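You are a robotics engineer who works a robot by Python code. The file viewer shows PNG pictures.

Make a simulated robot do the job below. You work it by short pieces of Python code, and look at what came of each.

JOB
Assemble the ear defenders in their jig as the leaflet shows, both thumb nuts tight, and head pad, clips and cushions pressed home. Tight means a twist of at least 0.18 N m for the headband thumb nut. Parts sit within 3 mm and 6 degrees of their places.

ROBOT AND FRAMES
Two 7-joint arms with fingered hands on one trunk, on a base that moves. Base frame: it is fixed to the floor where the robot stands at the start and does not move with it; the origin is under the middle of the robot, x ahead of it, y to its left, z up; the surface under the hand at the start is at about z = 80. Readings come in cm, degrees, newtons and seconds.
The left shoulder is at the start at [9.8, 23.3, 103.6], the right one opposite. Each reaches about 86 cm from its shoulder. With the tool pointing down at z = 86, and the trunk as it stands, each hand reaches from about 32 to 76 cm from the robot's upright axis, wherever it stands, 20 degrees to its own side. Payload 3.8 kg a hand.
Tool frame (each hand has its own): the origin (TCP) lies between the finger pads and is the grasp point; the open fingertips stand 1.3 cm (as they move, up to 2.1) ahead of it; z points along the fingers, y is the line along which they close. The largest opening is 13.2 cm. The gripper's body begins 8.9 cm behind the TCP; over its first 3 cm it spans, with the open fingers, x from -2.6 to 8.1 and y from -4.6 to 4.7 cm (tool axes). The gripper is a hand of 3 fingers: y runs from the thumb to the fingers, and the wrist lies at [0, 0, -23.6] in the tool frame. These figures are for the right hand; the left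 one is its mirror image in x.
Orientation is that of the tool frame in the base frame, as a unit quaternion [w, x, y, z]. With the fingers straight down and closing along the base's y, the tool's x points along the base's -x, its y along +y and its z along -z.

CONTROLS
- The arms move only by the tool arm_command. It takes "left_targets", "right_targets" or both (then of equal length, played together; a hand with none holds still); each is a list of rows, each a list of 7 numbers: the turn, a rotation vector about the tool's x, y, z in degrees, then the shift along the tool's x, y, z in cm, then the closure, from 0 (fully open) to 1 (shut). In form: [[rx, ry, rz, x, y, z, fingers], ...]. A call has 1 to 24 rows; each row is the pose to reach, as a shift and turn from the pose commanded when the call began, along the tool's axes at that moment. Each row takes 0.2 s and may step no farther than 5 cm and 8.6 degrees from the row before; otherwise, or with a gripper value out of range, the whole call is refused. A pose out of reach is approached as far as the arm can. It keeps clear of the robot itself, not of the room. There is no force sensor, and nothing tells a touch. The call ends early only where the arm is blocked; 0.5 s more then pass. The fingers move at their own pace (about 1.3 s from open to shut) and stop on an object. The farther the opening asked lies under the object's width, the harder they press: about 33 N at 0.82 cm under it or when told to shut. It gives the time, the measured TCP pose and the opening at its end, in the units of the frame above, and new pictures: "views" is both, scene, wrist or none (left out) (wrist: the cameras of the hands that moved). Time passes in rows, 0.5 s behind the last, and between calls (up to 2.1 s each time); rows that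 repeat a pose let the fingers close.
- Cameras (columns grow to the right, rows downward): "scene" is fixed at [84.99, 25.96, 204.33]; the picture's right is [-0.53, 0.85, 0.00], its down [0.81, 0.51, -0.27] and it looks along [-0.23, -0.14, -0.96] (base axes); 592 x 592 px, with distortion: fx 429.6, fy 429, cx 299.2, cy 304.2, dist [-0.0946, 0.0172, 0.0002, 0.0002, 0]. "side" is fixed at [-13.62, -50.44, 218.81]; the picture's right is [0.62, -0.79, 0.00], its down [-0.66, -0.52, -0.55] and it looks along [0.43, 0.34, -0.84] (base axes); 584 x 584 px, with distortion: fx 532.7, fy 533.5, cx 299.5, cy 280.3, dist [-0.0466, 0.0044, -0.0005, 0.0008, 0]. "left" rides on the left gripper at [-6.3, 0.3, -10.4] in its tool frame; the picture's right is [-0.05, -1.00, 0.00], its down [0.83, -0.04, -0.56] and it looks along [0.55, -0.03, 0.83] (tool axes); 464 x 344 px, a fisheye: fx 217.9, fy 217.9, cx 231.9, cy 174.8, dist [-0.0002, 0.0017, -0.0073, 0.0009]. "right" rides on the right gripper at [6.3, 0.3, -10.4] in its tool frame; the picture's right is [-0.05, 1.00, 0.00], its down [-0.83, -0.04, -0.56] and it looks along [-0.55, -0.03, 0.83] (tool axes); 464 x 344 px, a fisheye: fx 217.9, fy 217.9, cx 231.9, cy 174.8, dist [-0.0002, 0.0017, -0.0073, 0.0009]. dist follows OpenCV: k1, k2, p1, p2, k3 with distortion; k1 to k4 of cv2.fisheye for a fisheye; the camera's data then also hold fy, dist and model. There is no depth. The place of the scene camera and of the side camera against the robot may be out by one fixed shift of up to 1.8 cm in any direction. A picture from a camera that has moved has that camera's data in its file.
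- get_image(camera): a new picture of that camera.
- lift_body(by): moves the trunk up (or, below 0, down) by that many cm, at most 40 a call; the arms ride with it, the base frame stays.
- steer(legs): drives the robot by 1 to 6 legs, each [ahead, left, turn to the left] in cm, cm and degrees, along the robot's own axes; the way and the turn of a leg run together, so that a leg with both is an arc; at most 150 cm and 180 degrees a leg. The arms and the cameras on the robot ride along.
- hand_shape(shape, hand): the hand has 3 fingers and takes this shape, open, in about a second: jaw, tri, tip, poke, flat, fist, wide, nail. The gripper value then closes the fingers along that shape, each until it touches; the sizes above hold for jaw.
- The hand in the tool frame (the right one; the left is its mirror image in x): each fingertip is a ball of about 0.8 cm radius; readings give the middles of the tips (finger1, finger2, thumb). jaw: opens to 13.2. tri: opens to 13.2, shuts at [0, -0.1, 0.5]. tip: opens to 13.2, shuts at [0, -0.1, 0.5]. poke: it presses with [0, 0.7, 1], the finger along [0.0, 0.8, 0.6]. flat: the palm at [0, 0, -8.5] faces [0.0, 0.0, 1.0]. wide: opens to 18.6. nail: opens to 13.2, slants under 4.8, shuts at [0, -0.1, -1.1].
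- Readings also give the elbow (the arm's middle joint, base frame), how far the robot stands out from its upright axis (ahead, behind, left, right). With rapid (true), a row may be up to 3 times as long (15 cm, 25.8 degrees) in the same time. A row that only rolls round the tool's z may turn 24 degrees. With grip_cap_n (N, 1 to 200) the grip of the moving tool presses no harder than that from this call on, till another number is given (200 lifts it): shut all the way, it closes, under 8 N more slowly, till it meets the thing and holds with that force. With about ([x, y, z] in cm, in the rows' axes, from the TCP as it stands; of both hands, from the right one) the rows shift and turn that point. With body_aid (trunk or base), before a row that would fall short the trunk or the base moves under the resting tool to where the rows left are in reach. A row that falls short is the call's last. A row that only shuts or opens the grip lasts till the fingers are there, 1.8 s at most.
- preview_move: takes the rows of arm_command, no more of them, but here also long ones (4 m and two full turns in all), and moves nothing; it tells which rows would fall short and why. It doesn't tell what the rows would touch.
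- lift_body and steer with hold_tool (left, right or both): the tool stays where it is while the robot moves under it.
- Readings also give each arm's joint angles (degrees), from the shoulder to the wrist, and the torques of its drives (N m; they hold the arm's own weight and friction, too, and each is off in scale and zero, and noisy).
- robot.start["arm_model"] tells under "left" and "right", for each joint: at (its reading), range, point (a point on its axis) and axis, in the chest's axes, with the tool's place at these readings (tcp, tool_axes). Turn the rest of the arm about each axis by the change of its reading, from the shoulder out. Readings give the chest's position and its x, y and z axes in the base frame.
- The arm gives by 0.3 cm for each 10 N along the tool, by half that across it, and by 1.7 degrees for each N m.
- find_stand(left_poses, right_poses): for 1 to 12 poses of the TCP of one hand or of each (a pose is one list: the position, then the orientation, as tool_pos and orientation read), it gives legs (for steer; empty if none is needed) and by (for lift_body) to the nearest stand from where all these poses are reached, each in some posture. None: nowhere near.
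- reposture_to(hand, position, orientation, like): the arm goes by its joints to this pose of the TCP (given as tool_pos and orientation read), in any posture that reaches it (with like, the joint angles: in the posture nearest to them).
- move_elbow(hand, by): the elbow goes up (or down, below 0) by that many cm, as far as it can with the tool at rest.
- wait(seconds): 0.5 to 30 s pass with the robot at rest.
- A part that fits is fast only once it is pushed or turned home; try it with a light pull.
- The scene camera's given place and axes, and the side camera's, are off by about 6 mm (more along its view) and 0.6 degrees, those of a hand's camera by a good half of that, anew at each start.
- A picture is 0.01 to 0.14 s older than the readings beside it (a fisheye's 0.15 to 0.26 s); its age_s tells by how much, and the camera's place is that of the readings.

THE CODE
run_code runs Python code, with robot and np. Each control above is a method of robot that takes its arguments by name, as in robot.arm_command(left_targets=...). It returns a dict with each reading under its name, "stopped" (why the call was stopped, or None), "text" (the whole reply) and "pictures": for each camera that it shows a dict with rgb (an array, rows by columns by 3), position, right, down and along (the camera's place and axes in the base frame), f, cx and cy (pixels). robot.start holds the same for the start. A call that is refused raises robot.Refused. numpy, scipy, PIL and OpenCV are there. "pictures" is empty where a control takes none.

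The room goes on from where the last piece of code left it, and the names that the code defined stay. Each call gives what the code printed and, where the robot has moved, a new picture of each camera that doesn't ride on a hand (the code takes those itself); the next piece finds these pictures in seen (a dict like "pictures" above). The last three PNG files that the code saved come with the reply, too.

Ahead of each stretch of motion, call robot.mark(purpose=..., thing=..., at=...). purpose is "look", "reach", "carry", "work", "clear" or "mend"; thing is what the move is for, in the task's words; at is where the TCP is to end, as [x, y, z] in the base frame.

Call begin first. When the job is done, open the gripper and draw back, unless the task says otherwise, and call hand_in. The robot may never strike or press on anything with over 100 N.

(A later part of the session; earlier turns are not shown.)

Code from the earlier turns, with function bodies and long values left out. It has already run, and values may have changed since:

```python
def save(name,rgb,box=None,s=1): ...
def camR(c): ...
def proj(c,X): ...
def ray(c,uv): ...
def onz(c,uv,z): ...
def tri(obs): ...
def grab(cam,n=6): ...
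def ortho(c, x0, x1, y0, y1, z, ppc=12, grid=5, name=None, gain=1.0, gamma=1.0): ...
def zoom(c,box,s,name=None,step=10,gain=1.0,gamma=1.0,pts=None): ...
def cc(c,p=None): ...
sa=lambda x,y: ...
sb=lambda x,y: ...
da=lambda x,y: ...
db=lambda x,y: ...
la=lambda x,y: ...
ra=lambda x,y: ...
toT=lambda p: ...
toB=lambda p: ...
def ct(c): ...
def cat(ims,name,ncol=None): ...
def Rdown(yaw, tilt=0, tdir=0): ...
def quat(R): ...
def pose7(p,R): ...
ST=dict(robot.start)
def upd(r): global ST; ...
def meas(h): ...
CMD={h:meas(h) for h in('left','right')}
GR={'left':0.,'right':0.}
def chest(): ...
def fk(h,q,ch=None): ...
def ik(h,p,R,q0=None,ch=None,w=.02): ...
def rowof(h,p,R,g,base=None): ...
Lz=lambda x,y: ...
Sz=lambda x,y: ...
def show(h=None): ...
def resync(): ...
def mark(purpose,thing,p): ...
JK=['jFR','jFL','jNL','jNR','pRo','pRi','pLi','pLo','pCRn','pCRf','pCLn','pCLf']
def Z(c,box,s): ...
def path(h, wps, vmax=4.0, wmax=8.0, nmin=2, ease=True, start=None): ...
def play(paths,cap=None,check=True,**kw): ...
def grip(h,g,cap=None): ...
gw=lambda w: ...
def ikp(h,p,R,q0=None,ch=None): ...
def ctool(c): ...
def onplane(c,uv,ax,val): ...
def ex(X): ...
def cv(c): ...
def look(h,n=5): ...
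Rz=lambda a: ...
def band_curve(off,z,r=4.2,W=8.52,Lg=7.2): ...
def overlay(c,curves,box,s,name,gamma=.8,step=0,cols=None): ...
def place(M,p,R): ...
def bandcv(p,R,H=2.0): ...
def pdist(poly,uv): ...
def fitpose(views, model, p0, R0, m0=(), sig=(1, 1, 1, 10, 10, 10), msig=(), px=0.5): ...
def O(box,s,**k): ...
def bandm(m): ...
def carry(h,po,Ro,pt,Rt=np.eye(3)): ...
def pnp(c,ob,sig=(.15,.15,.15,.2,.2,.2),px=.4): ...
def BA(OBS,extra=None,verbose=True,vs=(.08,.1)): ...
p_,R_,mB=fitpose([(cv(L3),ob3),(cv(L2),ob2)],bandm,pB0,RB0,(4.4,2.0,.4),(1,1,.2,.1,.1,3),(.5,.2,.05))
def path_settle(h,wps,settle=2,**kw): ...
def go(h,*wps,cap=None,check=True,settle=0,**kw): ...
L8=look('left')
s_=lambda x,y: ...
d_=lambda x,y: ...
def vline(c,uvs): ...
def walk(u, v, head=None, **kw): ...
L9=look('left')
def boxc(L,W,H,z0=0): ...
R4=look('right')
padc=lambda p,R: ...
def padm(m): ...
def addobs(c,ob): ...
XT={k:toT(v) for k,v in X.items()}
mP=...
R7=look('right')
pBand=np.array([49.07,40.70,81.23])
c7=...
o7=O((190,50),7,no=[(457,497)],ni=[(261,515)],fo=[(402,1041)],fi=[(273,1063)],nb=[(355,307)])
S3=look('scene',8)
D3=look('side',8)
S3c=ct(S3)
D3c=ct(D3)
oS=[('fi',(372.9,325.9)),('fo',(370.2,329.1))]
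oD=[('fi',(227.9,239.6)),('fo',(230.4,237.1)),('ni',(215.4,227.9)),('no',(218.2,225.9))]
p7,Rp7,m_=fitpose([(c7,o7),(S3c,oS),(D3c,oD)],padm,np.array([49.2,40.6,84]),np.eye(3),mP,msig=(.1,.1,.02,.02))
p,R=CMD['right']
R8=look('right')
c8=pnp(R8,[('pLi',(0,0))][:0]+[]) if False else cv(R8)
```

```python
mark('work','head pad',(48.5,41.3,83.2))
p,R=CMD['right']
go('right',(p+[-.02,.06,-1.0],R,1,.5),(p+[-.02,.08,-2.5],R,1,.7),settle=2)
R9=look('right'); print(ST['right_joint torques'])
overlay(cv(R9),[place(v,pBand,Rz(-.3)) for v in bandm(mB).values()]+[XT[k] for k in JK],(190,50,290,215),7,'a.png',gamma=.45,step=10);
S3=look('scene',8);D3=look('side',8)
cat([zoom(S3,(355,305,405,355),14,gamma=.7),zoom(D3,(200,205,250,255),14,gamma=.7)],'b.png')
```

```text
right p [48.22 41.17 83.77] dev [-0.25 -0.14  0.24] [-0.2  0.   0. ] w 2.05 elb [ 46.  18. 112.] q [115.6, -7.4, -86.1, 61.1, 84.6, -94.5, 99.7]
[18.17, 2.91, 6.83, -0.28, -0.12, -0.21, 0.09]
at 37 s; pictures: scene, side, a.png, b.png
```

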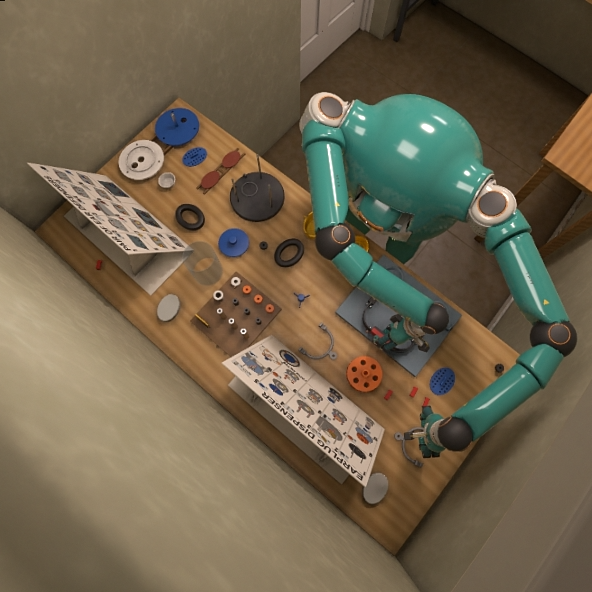

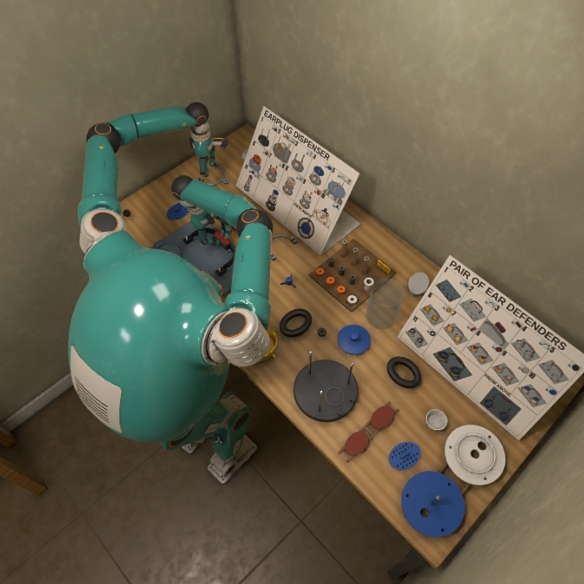

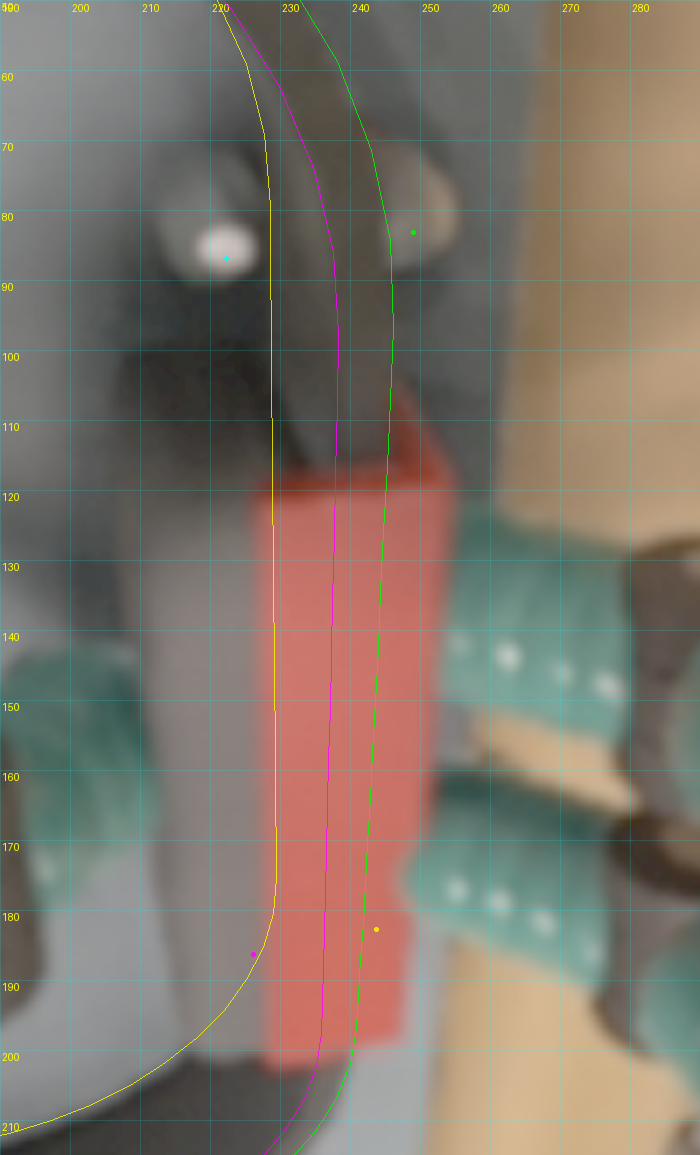

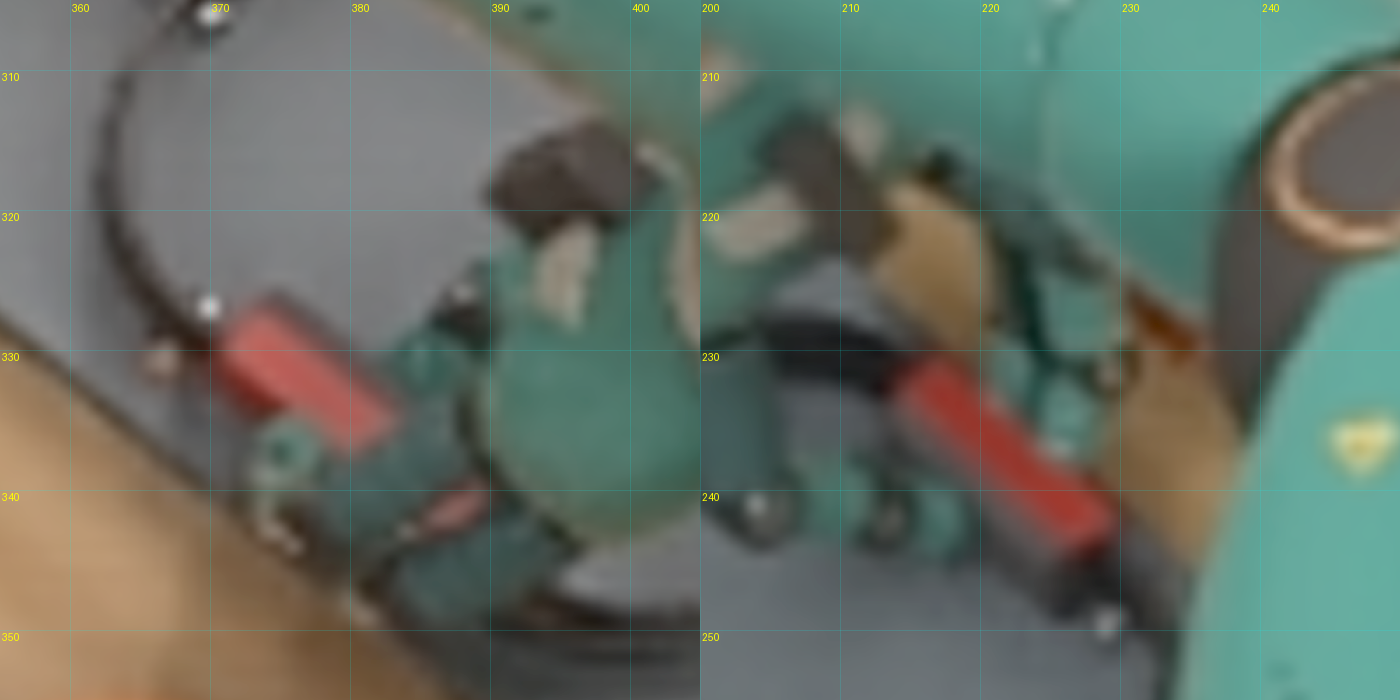

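```python
LOG=[]
_upd=upd
def upd(r):
    _upd(r)
    LOG.append({k:r[k] for k in r if k not in('pictures','text')}); return r
def force(h,t0,t1=None):
    t1=np.array(ST[h+'_joint torques'] if t1 is None else t1); a,B,pts,axs=fk(h,ST[h+'_joint angles'])
    J=np.cross(axs,(a-pts)/100.); w=np.array([1,1,1,1,3,3,3.])
    return -np.linalg.lstsq(J*w[:,None],(t1-np.array(t0))*w,rcond=None)[0]   # force on the hand
t0=ST['right_joint torques']
p,R=CMD['right']
go('right',(p+[0,0,-.7],R,1,.35),settle=2,ease=False)
print(ST['right_joint torques'],force('right',t0).round(1))
R10=look('right')
overlay(cv(R10),[place(v,pBand,Rz(-.3)) for v in bandm(mB).values()]+[XT[k] for k in JK],(190,50,290,215),7,'a.png',gamma=.45,step=10);
```

```text
right p [48.17 41.25 83.38] dev [-0.3  -0.07  0.55] [-0.3  0.1  0.1] w 1.9 elb [ 45.  18. 112.] q [115.3, -7.6, -86.2, 60.8, 84.3, -94.4, 99.7]
[12.13, 0.56, 3.89, 0.77, 0.63, 0.65, 0.14] [ 0.9  0.9 15.4]
at 39 s; pictures: scene, side, a.png
```

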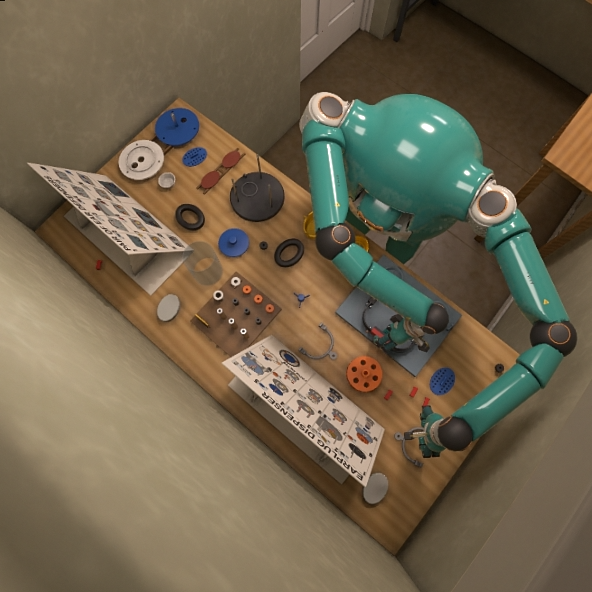

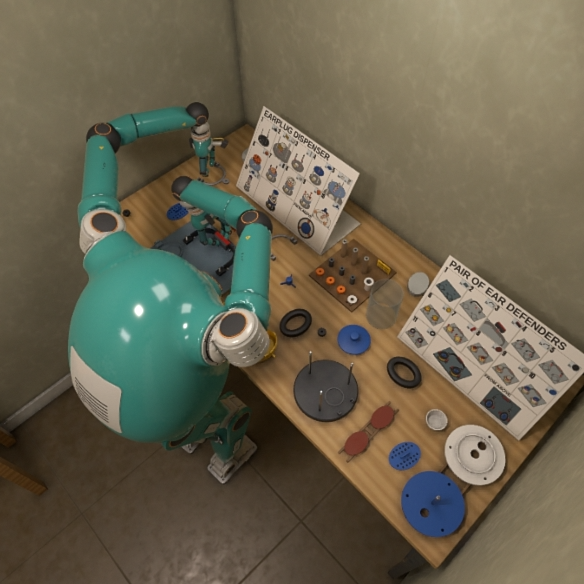

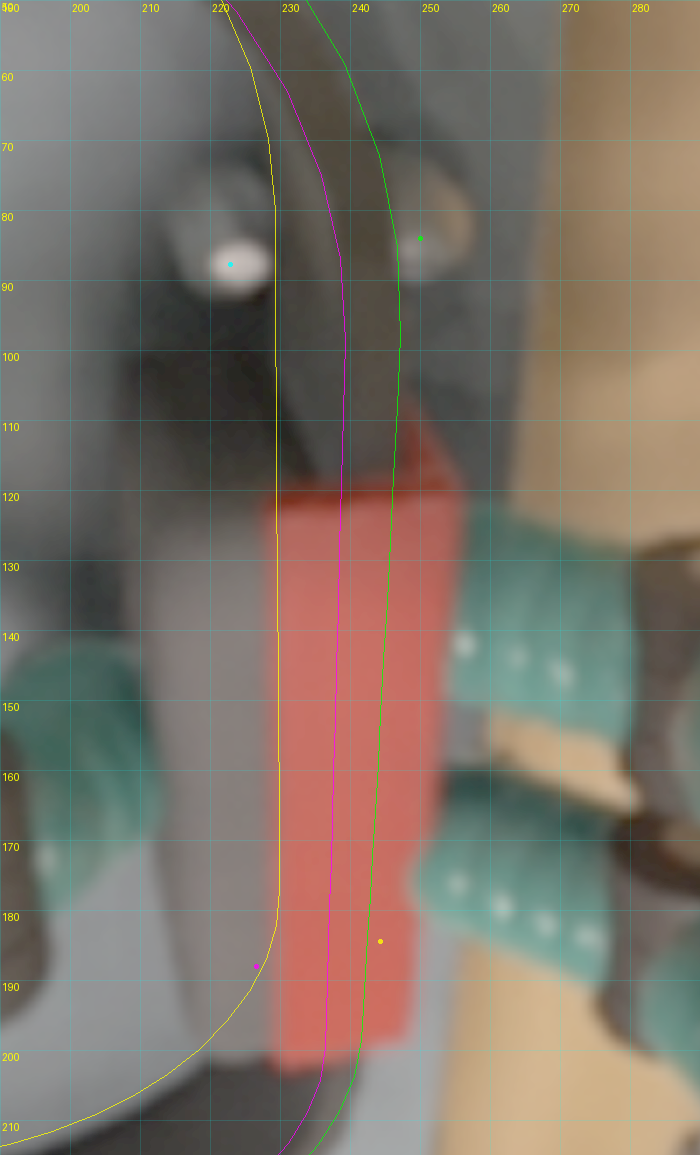

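```python
S3=look('scene',12);D3=look('side',12)
cat([zoom(S3,(362,318,398,350),20,gamma=.7),zoom(D3,(205,222,241,254),20,gamma=.7)],'b.png')
zoom(R10,(0,0,290,230),4.6,'a.png',gamma=.55,step=10);
```

```text
at 39 s; pictures: b.png, a.png
```

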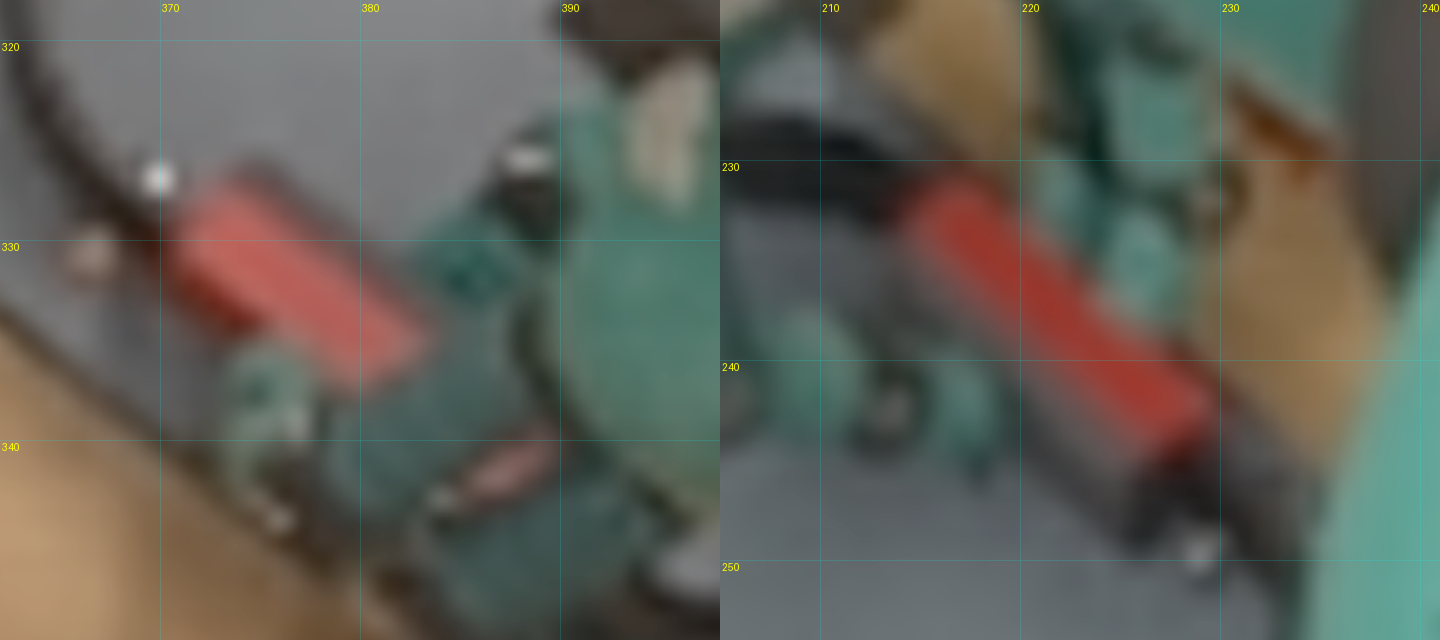

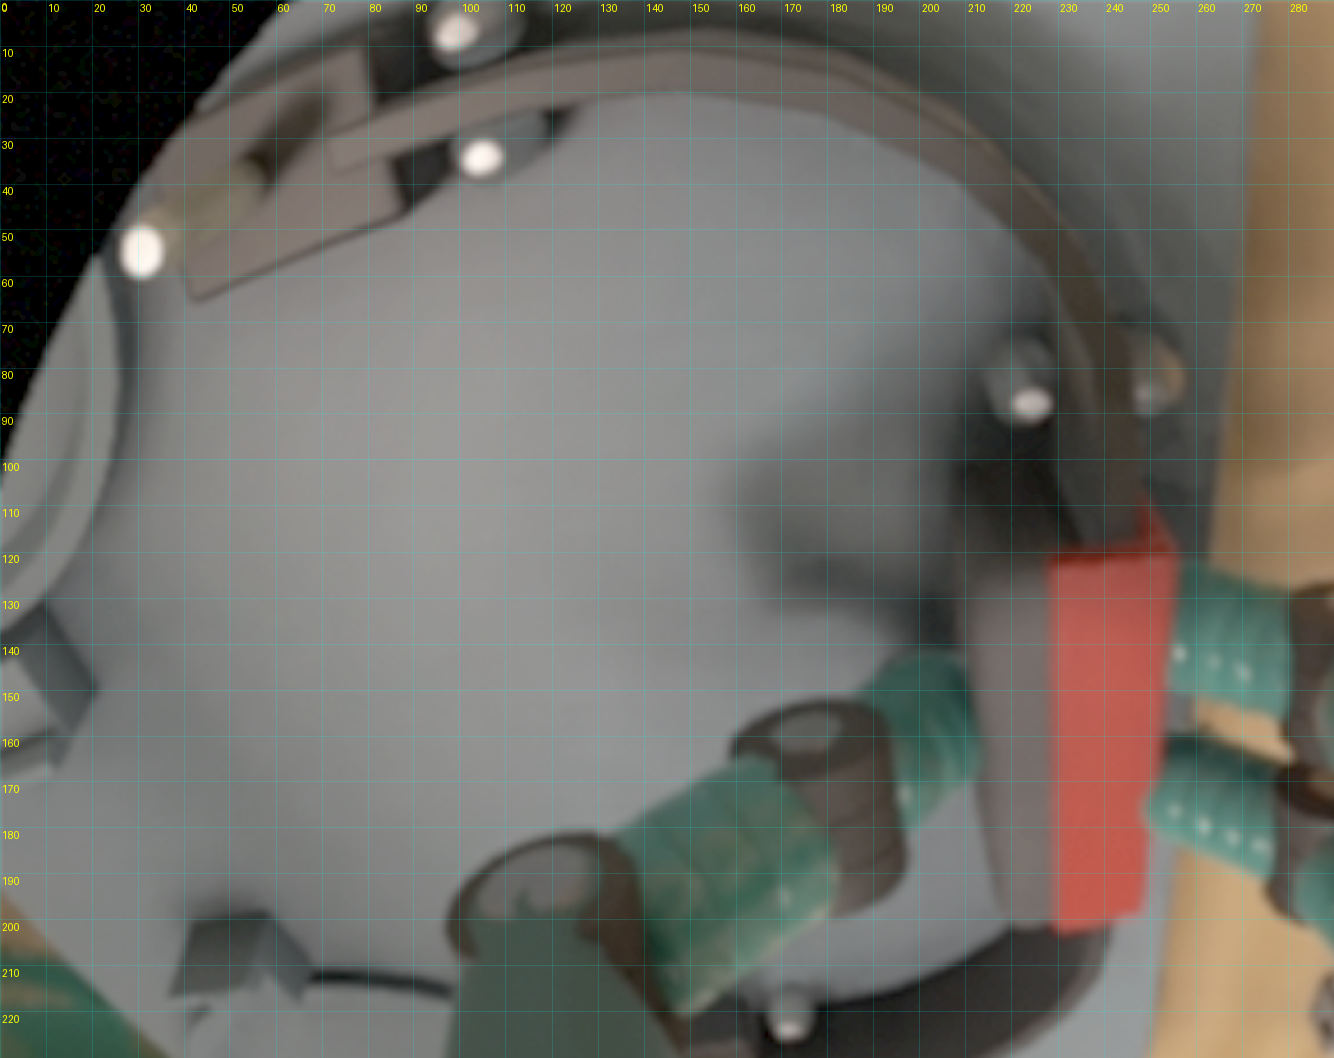

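```python
c10=pnp(R10,O((0,0),4.6,pLi=[(482,157)],pLo=[(456,30)],pCLn=[(1031,403)],pCLf=[(1147,396)],sL=[(142,251)],pCRn=[(789,1030)]))
o10=O((190,50),7,no=[(466,497)],ni=[(263,516)],fo=[(410,1040)],fi=[(272,1074)])
oS=O((362,318),20,fi=[(230,178)],fo=[(172,240)]);oD=O((205-36,222),20,fi=[(1167,462)],fo=[(1216,412)],ni=[(905,218)],no=[(965,172)])
for k in('fi','fo','ni','no'): print(k,tri([(c,np.array(dict(o)[k])) for c,o in((c10,o10),(S3c,oS),(D3c,oD)) if k in dict(o)]))
overlay(c10,[place(v,pBand,Rz(-.3)) for v in bandm(mB).values()],(20,0,290,230),4.6,'a.png',gamma=.55);
```

```text
pnp shift [-0.07  0.04 -0.09] [ 0.11  0.39 -0.32] res [ -0.8   0.2  -0.3   0.3  -0.4   1.9   1.5  -0.1   0.3  -1.1  54.7 -34.3]
fi (array([48.19372257, 37.40863421, 83.93179717]), [array([-0.4, -0.3]), array([-0.6, -0. ]), array([-0.5, -0.2])])
fo (array([49.46316001, 37.48917792, 83.95762362]), [array([-1.8,  0.8]), array([-0.2,  0.3]), array([ 0. , -0.1])])
ni (array([48.22850344, 43.92300476, 84.01391957]), [array([1.1, 0.2]), array([-0.1,  0.1])])
no (array([49.53683553, 43.94709989, 84.08195912]), [array([0.1, 0. ]), array([-0.,  0.])])
at 39 s; pictures: a.png
```

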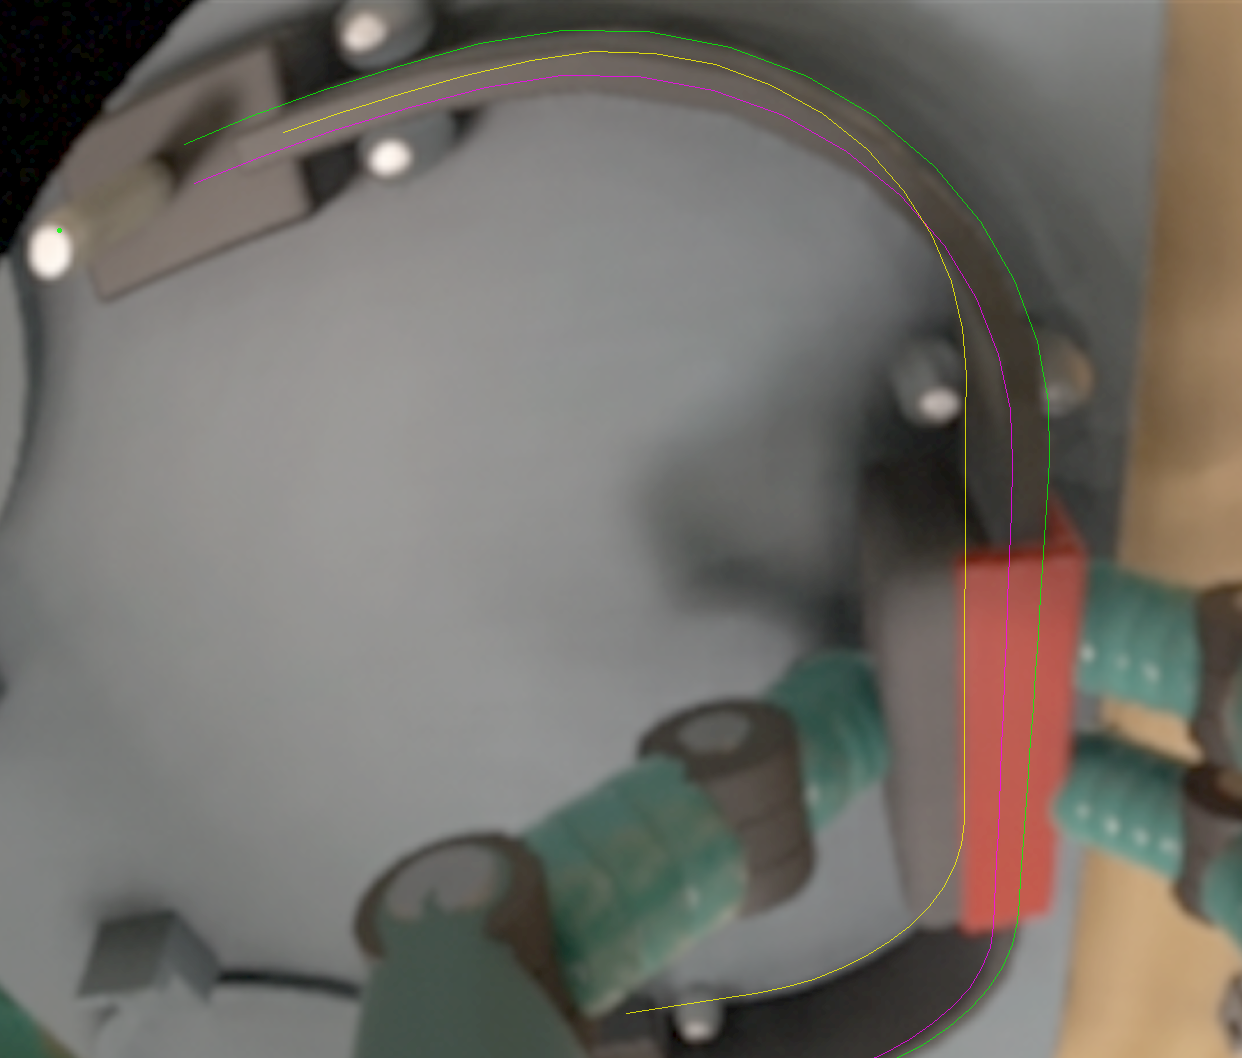

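```python
p,R=CMD['right']
go('right',(p+[0.1,0,-.35],R,1,.35),settle=1,ease=False)
print(ST['right_joint torques'],force('right',t0).round(1))
mark('work','head pad',p+[0.1,0,1.2])
go('right',(p+[0.1,0,1.2],R,1,.6),settle=2,ease=False)
print(ST['right_joint torques'],force('right',t0).round(1))
R11=look('right');D4=look('side',12)
cat([zoom(c,(20,0,290,230),2.8,gamma=.55,step=10) for c in (R9,R11)],'a.png')
cat([zoom(c,(180,222,241,285),12,gamma=.7) for c in (D3,D4)],'b.png')
```

```text
right p [48.12 41.25 83.41] dev [-0.44 -0.06  0.93] [-0.2  0.   0. ] w 2.0 elb [ 45.  18. 112.] q [115.2, -7.8, -86.2, 60.4, 84.3, -94.4, 99.4]
[10.38, 0.43, 2.44, -0.88, -0.23, 1.33, 0.17] [-3.1 -1.2 22.4]
right p [48.39 41.29 84.07] dev [-0.17 -0.02  0.04] [-0.2  0.   0. ] w 1.9 elb [ 46.  18. 112.] q [115.8, -7.3, -85.4, 61.1, 84.5, -95.1, 99.5]
[18.55, 2.7, 6.4, -1.05, -0.42, -0.45, 0.18] [-0.9  0.4 -0.4]
at 41 s; pictures: scene, side, a.png, b.png
```

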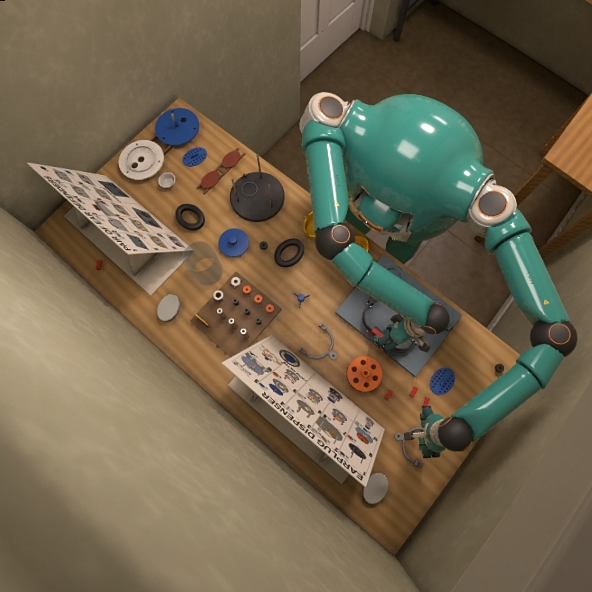

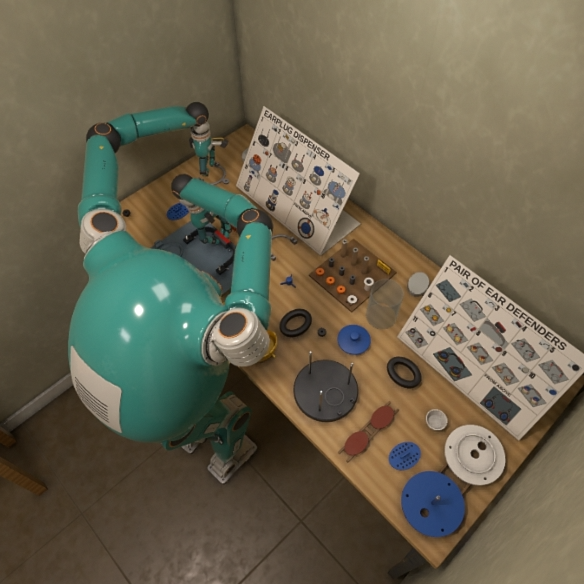

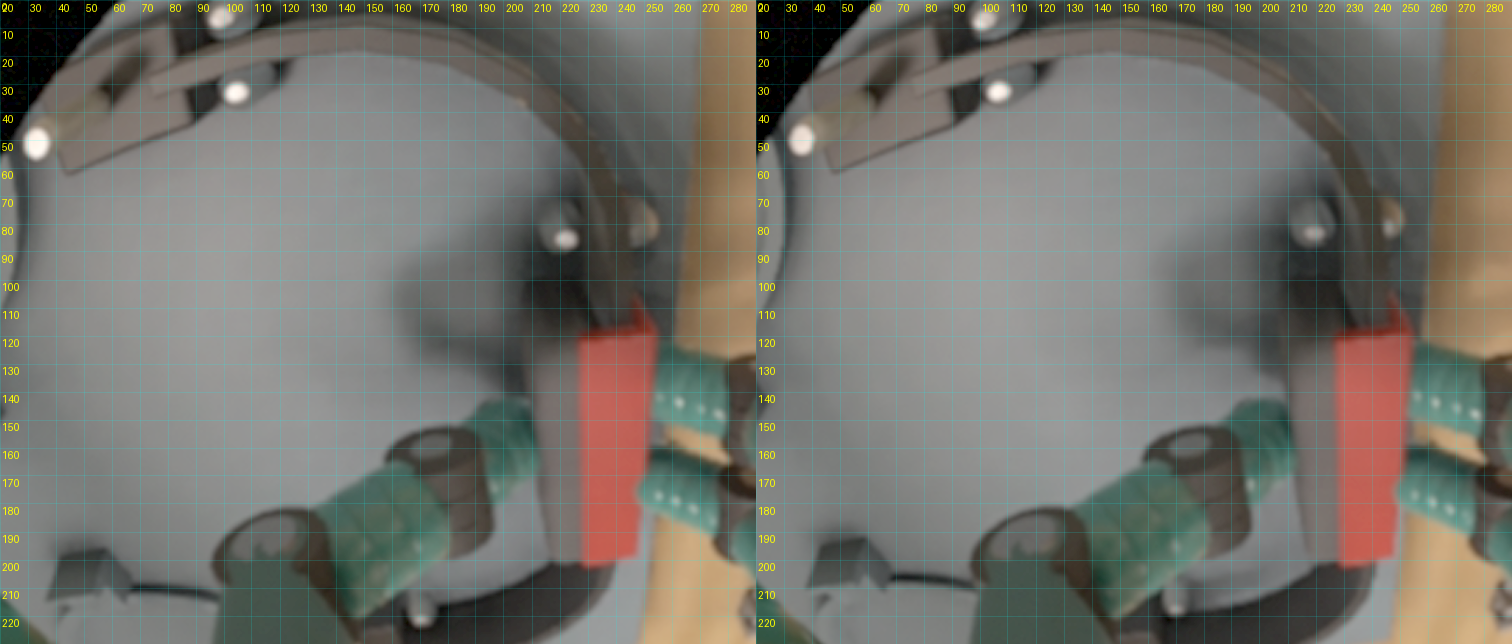

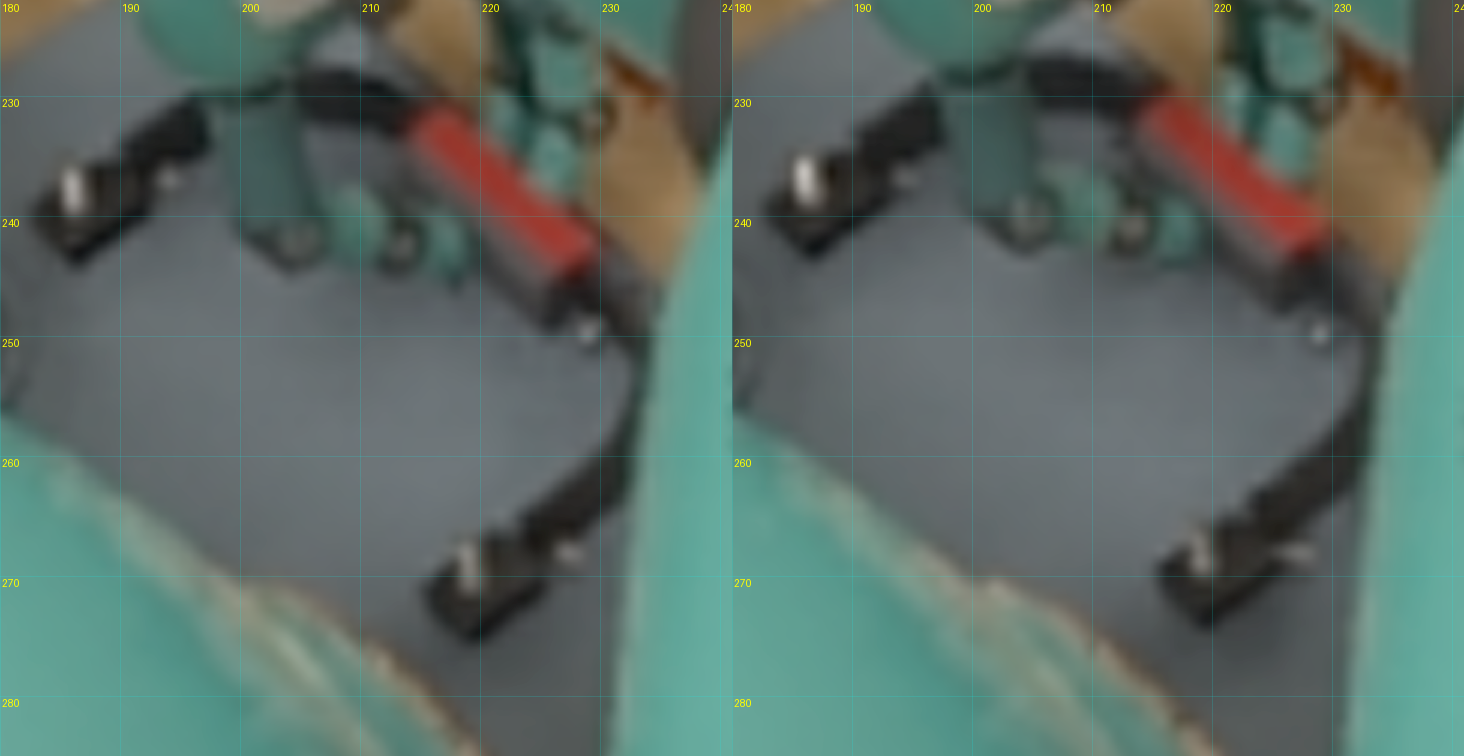

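```python
p,R=CMD['right']
go('right',(p+[0,0,-.75],R,1,.5),ease=False)
mark('clear','head pad',(49,-4,92))
p,R=CMD['right']
grip('right',gw(3.4))
RN=Rdown(-90)
q=ikp('right',(50,20,94),RN);ikp('right',(49,-4,90),RN,q)
go('right',(p+[-.3,0,4],R,None,2.5),((50,25,93),Rz(0)@Rdown(-90,8,140)),((49,-4.1,90),RN,gw(4.0)),settle=1)
L10=look('left');S4=look('scene',10);D4=look('side',10)
zoom(L10,(100,30,250,190),7,'a.png',gamma=.7)
overlay(ct(S4),[place(v,pBand,Rz(-.3)) for v in bandm(mB).values()],(350,280,440,365),10,'b.png',gamma=.7);
```

```text
right p [48.4  41.26 83.51] dev [-0.17 -0.05  0.23] [-0.2  0.   0. ] w 1.9 elb [ 45.  18. 112.] q [115.2, -7.6, -85.8, 60.6, 84.0, -94.7, 99.4]
right p [48.34 41.33 83.45] dev [-0.22  0.02  0.17] [-0.2  0.   0. ] w 3.29 elb [ 45.  18. 112.] q [115.1, -7.7, -85.9, 60.5, 84.0, -94.6, 99.4]
  tips [[1.21, 2.49, 0.5], [-1.21, 2.5, 0.51], [-0.07, -2.56, 0.4]]
ik [107.  46. -69. 118.  96. -92. 104.] 0.0 elbow [ 54. -10. 116.] wrist [ 50.  20. 118.]
ik [ 92.  94. -73. 140.  94. -78.  76.] 0.0 elbow [ 39. -32. 120.] wrist [ 49.  -4. 114.]
right p [48.96 -4.22 89.98] dev [-0.04 -0.12 -0.02] [-0.1 -0.1  0. ] w 3.93 elb [ 39. -32. 119.] q [87.8, 93.9, -68.8, 140.2, 93.4, -79.1, 76.0]
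at 47 s; pictures: scene, side, a.png, b.png
```

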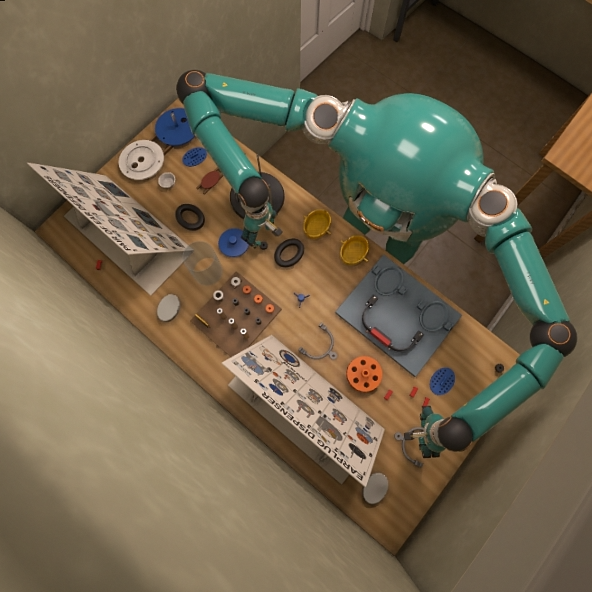

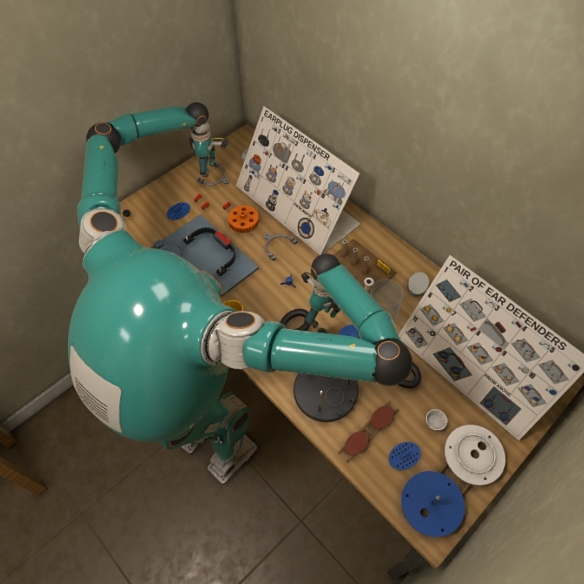

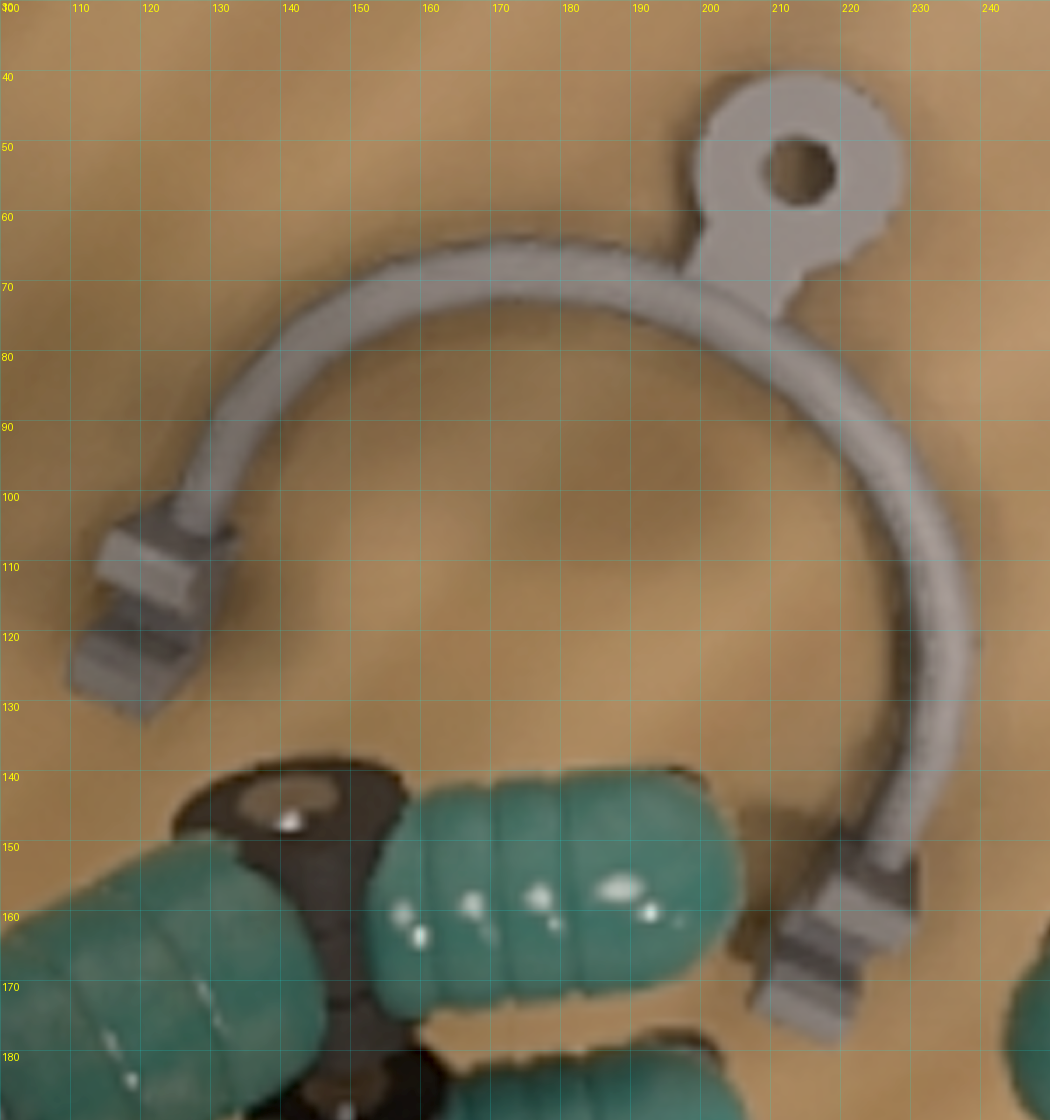

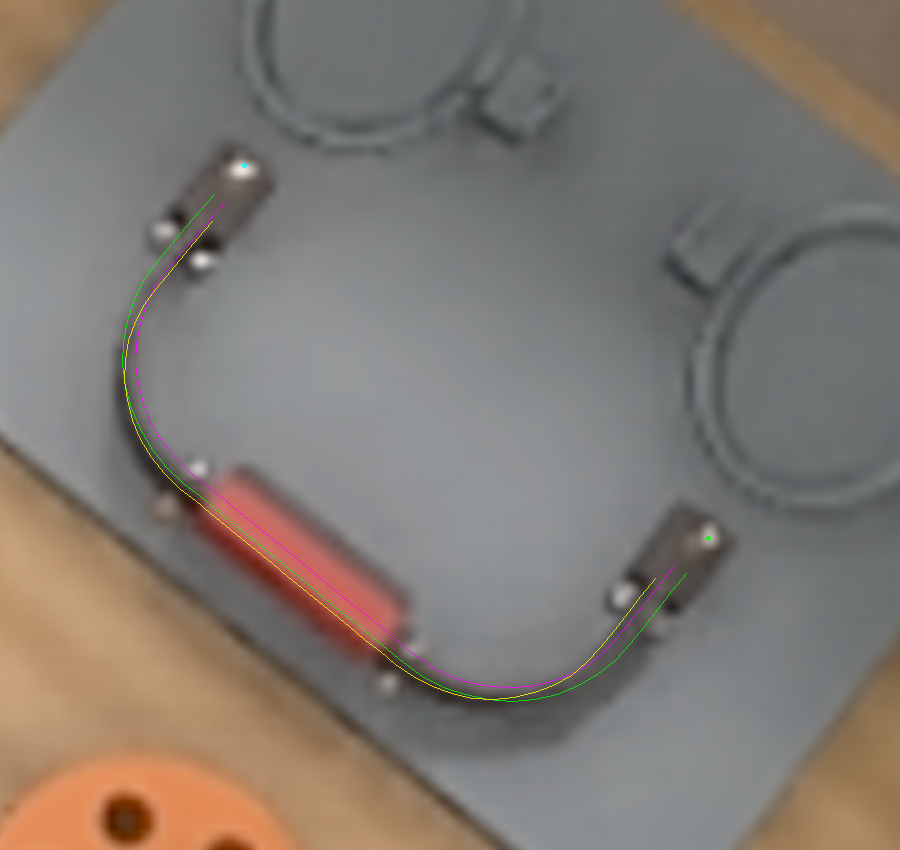

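```python
def circ(r,z=0,n=40,b=None):
    t=np.linspace(0,2*np.pi,n+1); return np.c_[r*np.cos(t),(b or r)*np.sin(t),np.full(n+1,z)]
def yokem(m):
    c,a,b,zw,ze,re,x1,x2,zp=m; t=np.linspace(-1.45,1.45,40)
    return dict(w=np.c_[-c+a*np.cos(t),b*np.sin(t),np.full(40,zw)],e=[0,0,ze],er=circ(re,ze),p1=[-c+x1,b,zp],p2=[-c-x2,b,zp],m1=[-c+x1,-b,zp],m2=[-c-x2,-b,zp])
oy10=O((100,30),7,w=[(195,505),(240,415),(310,338),(400,287),(520,268),(640,285),(720,315),(820,385),(890,470),(930,570),(944,680),(925,780),(893,850)],e=[(800,172)],er=[(800,72),(905,172),(696,172),(870,243)],p1=[(147,563)],p2=[(105,695)],m1=[(868,912)],m2=[(797,1020)])
oy8=O((20,60),9,w=[(183,400),(200,310),(250,250),(330,230),(450,278),(510,375),(540,480),(540,570)],e=[(391,142)],p1=[(143,452)],p2=[(140,525)],m1=[(508,615)],m2=[(503,700)])
oy9=O((55-80,90),9,w=[(908,400),(935,315),(1000,265),(1070,256),(1240,320),(1310,420),(1345,505)],e=[(1176,177)],p1=[(872,462)],p2=[(866,537)])
ZT=80.2
pY,RY,mY=fitpose([(cv(L10),oy10),(cv(L8),oy8),(cv(L9),oy9)],yokem,np.array([67.3,62,ZT]),Rz(283),(8.2,6.4,4.7,.35,.45,1.1,.8,.8,1.6),(1,1,.03,.3,.3,5),(.5,.5,.5,.2,.2,.2,.3,.3,.5))
overlay(cv(L10),[place(np.reshape(v,(-1,3)),pY,RY) for v in yokem(mY).values()],(100,30,250,190),6,'a.png',gamma=.7);
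print(ST['left_fingertips'],ST['left_gripper_width'],GR)
```

```text
p [67.39 62.03 80.2 ] rot [ 0.  -0.1  2.5] m [7.07 5.37 4.82 0.38 0.45 1.08 0.07 1.7  1.22] sd [0.02 0.03 0.03 0.29 0.27 0.24 0.15 0.16 0.03 0.08 0.1  0.02 0.15 0.15
 0.1 ] rms 0.61
[[-1.19, 1.71, -1.12], [1.18, 1.71, -1.14], [0.05, -1.82, -1.15]] 1.67 {'left': 0.8636363636363636, 'right': 0.696969696969697}
at 47 s; pictures: a.png
```

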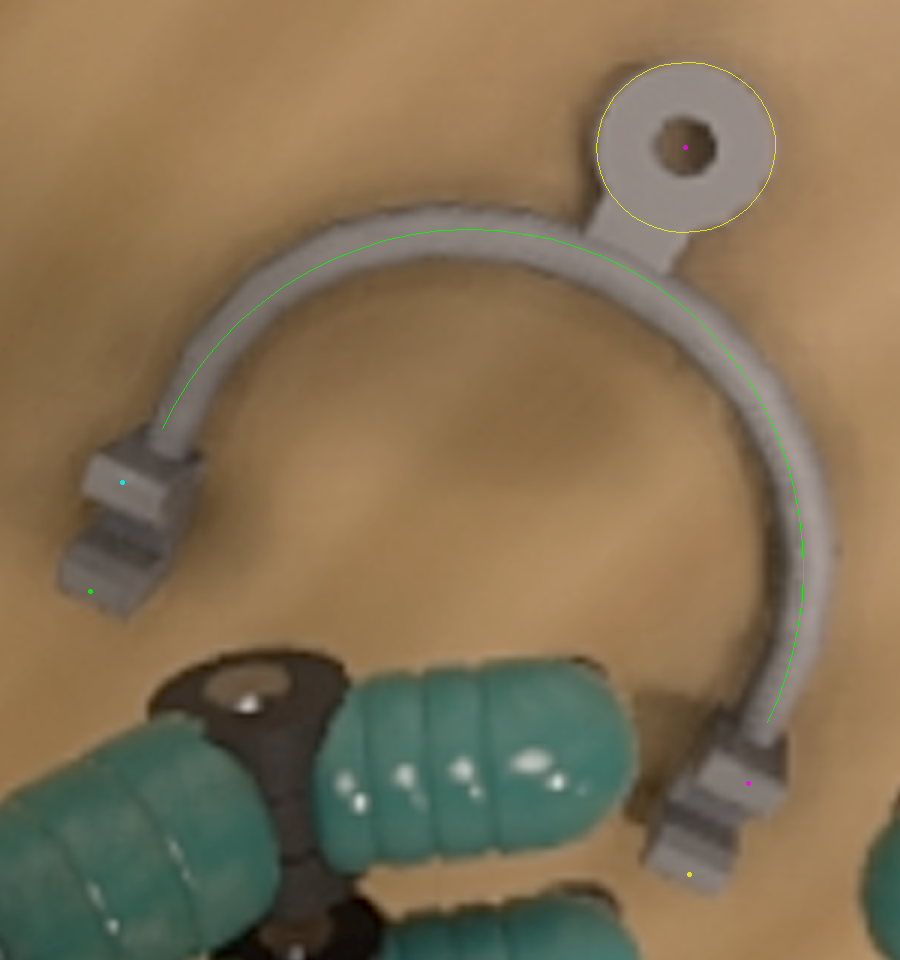

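```python
phi=np.radians(55)
gY=np.array([-mY[0]+mY[1]*np.cos(phi),mY[2]*np.sin(phi),0]); tY=np.degrees(np.arctan2(mY[2]*np.cos(phi),mY[1]*np.sin(phi)))
hY=np.degrees(np.arctan2(RY[1,0],RY[0,0]))
RYL=Rdown(hY+tY); g=pY+Rz(hY)@(gY*[1,-1,1])+.09*RYL[:,1]; print(hY+tY,g)
mark('reach','left yoke',[g[0],g[1],79.9])
go('left',([g[0],g[1],83],RYL,None,2.5),([g[0],g[1],80.6],RYL,None,1.2),settle=1)
t0=ST['left_joint torques']
go('left',([g[0],g[1],79.88],RYL,None,.4),settle=1,ease=False)
print(force('left',t0).round(1))
L11=look('left')
overlay(cv(L11),[place(np.reshape(v,(-1,3)),pY,RY) for v in yokem(mY).values()],(40,0,400,280),3.6,'a.png',gamma=.7);
```

```text
-42.39021184822267 [62.58021093 64.89031432 80.19970869]
left p [62.74 64.9  80.43] dev [ 0.16  0.01 -0.17] [0.  0.  0.2] w 1.67 elb [ 35.  69. 113.] q [89.1, 71.7, -83.1, 73.9, -83.1, 71.5, -119.5]
left p [62.57 64.92 79.89] dev [-0.01  0.03  0.01] [0.  0.  0.2] w 1.67 elb [ 35.  68. 113.] q [88.5, 71.2, -83.1, 73.4, -83.3, 70.8, -119.5]
[-0.2 -0.  -0.2]
at 49 s; pictures: scene, side, a.png
```

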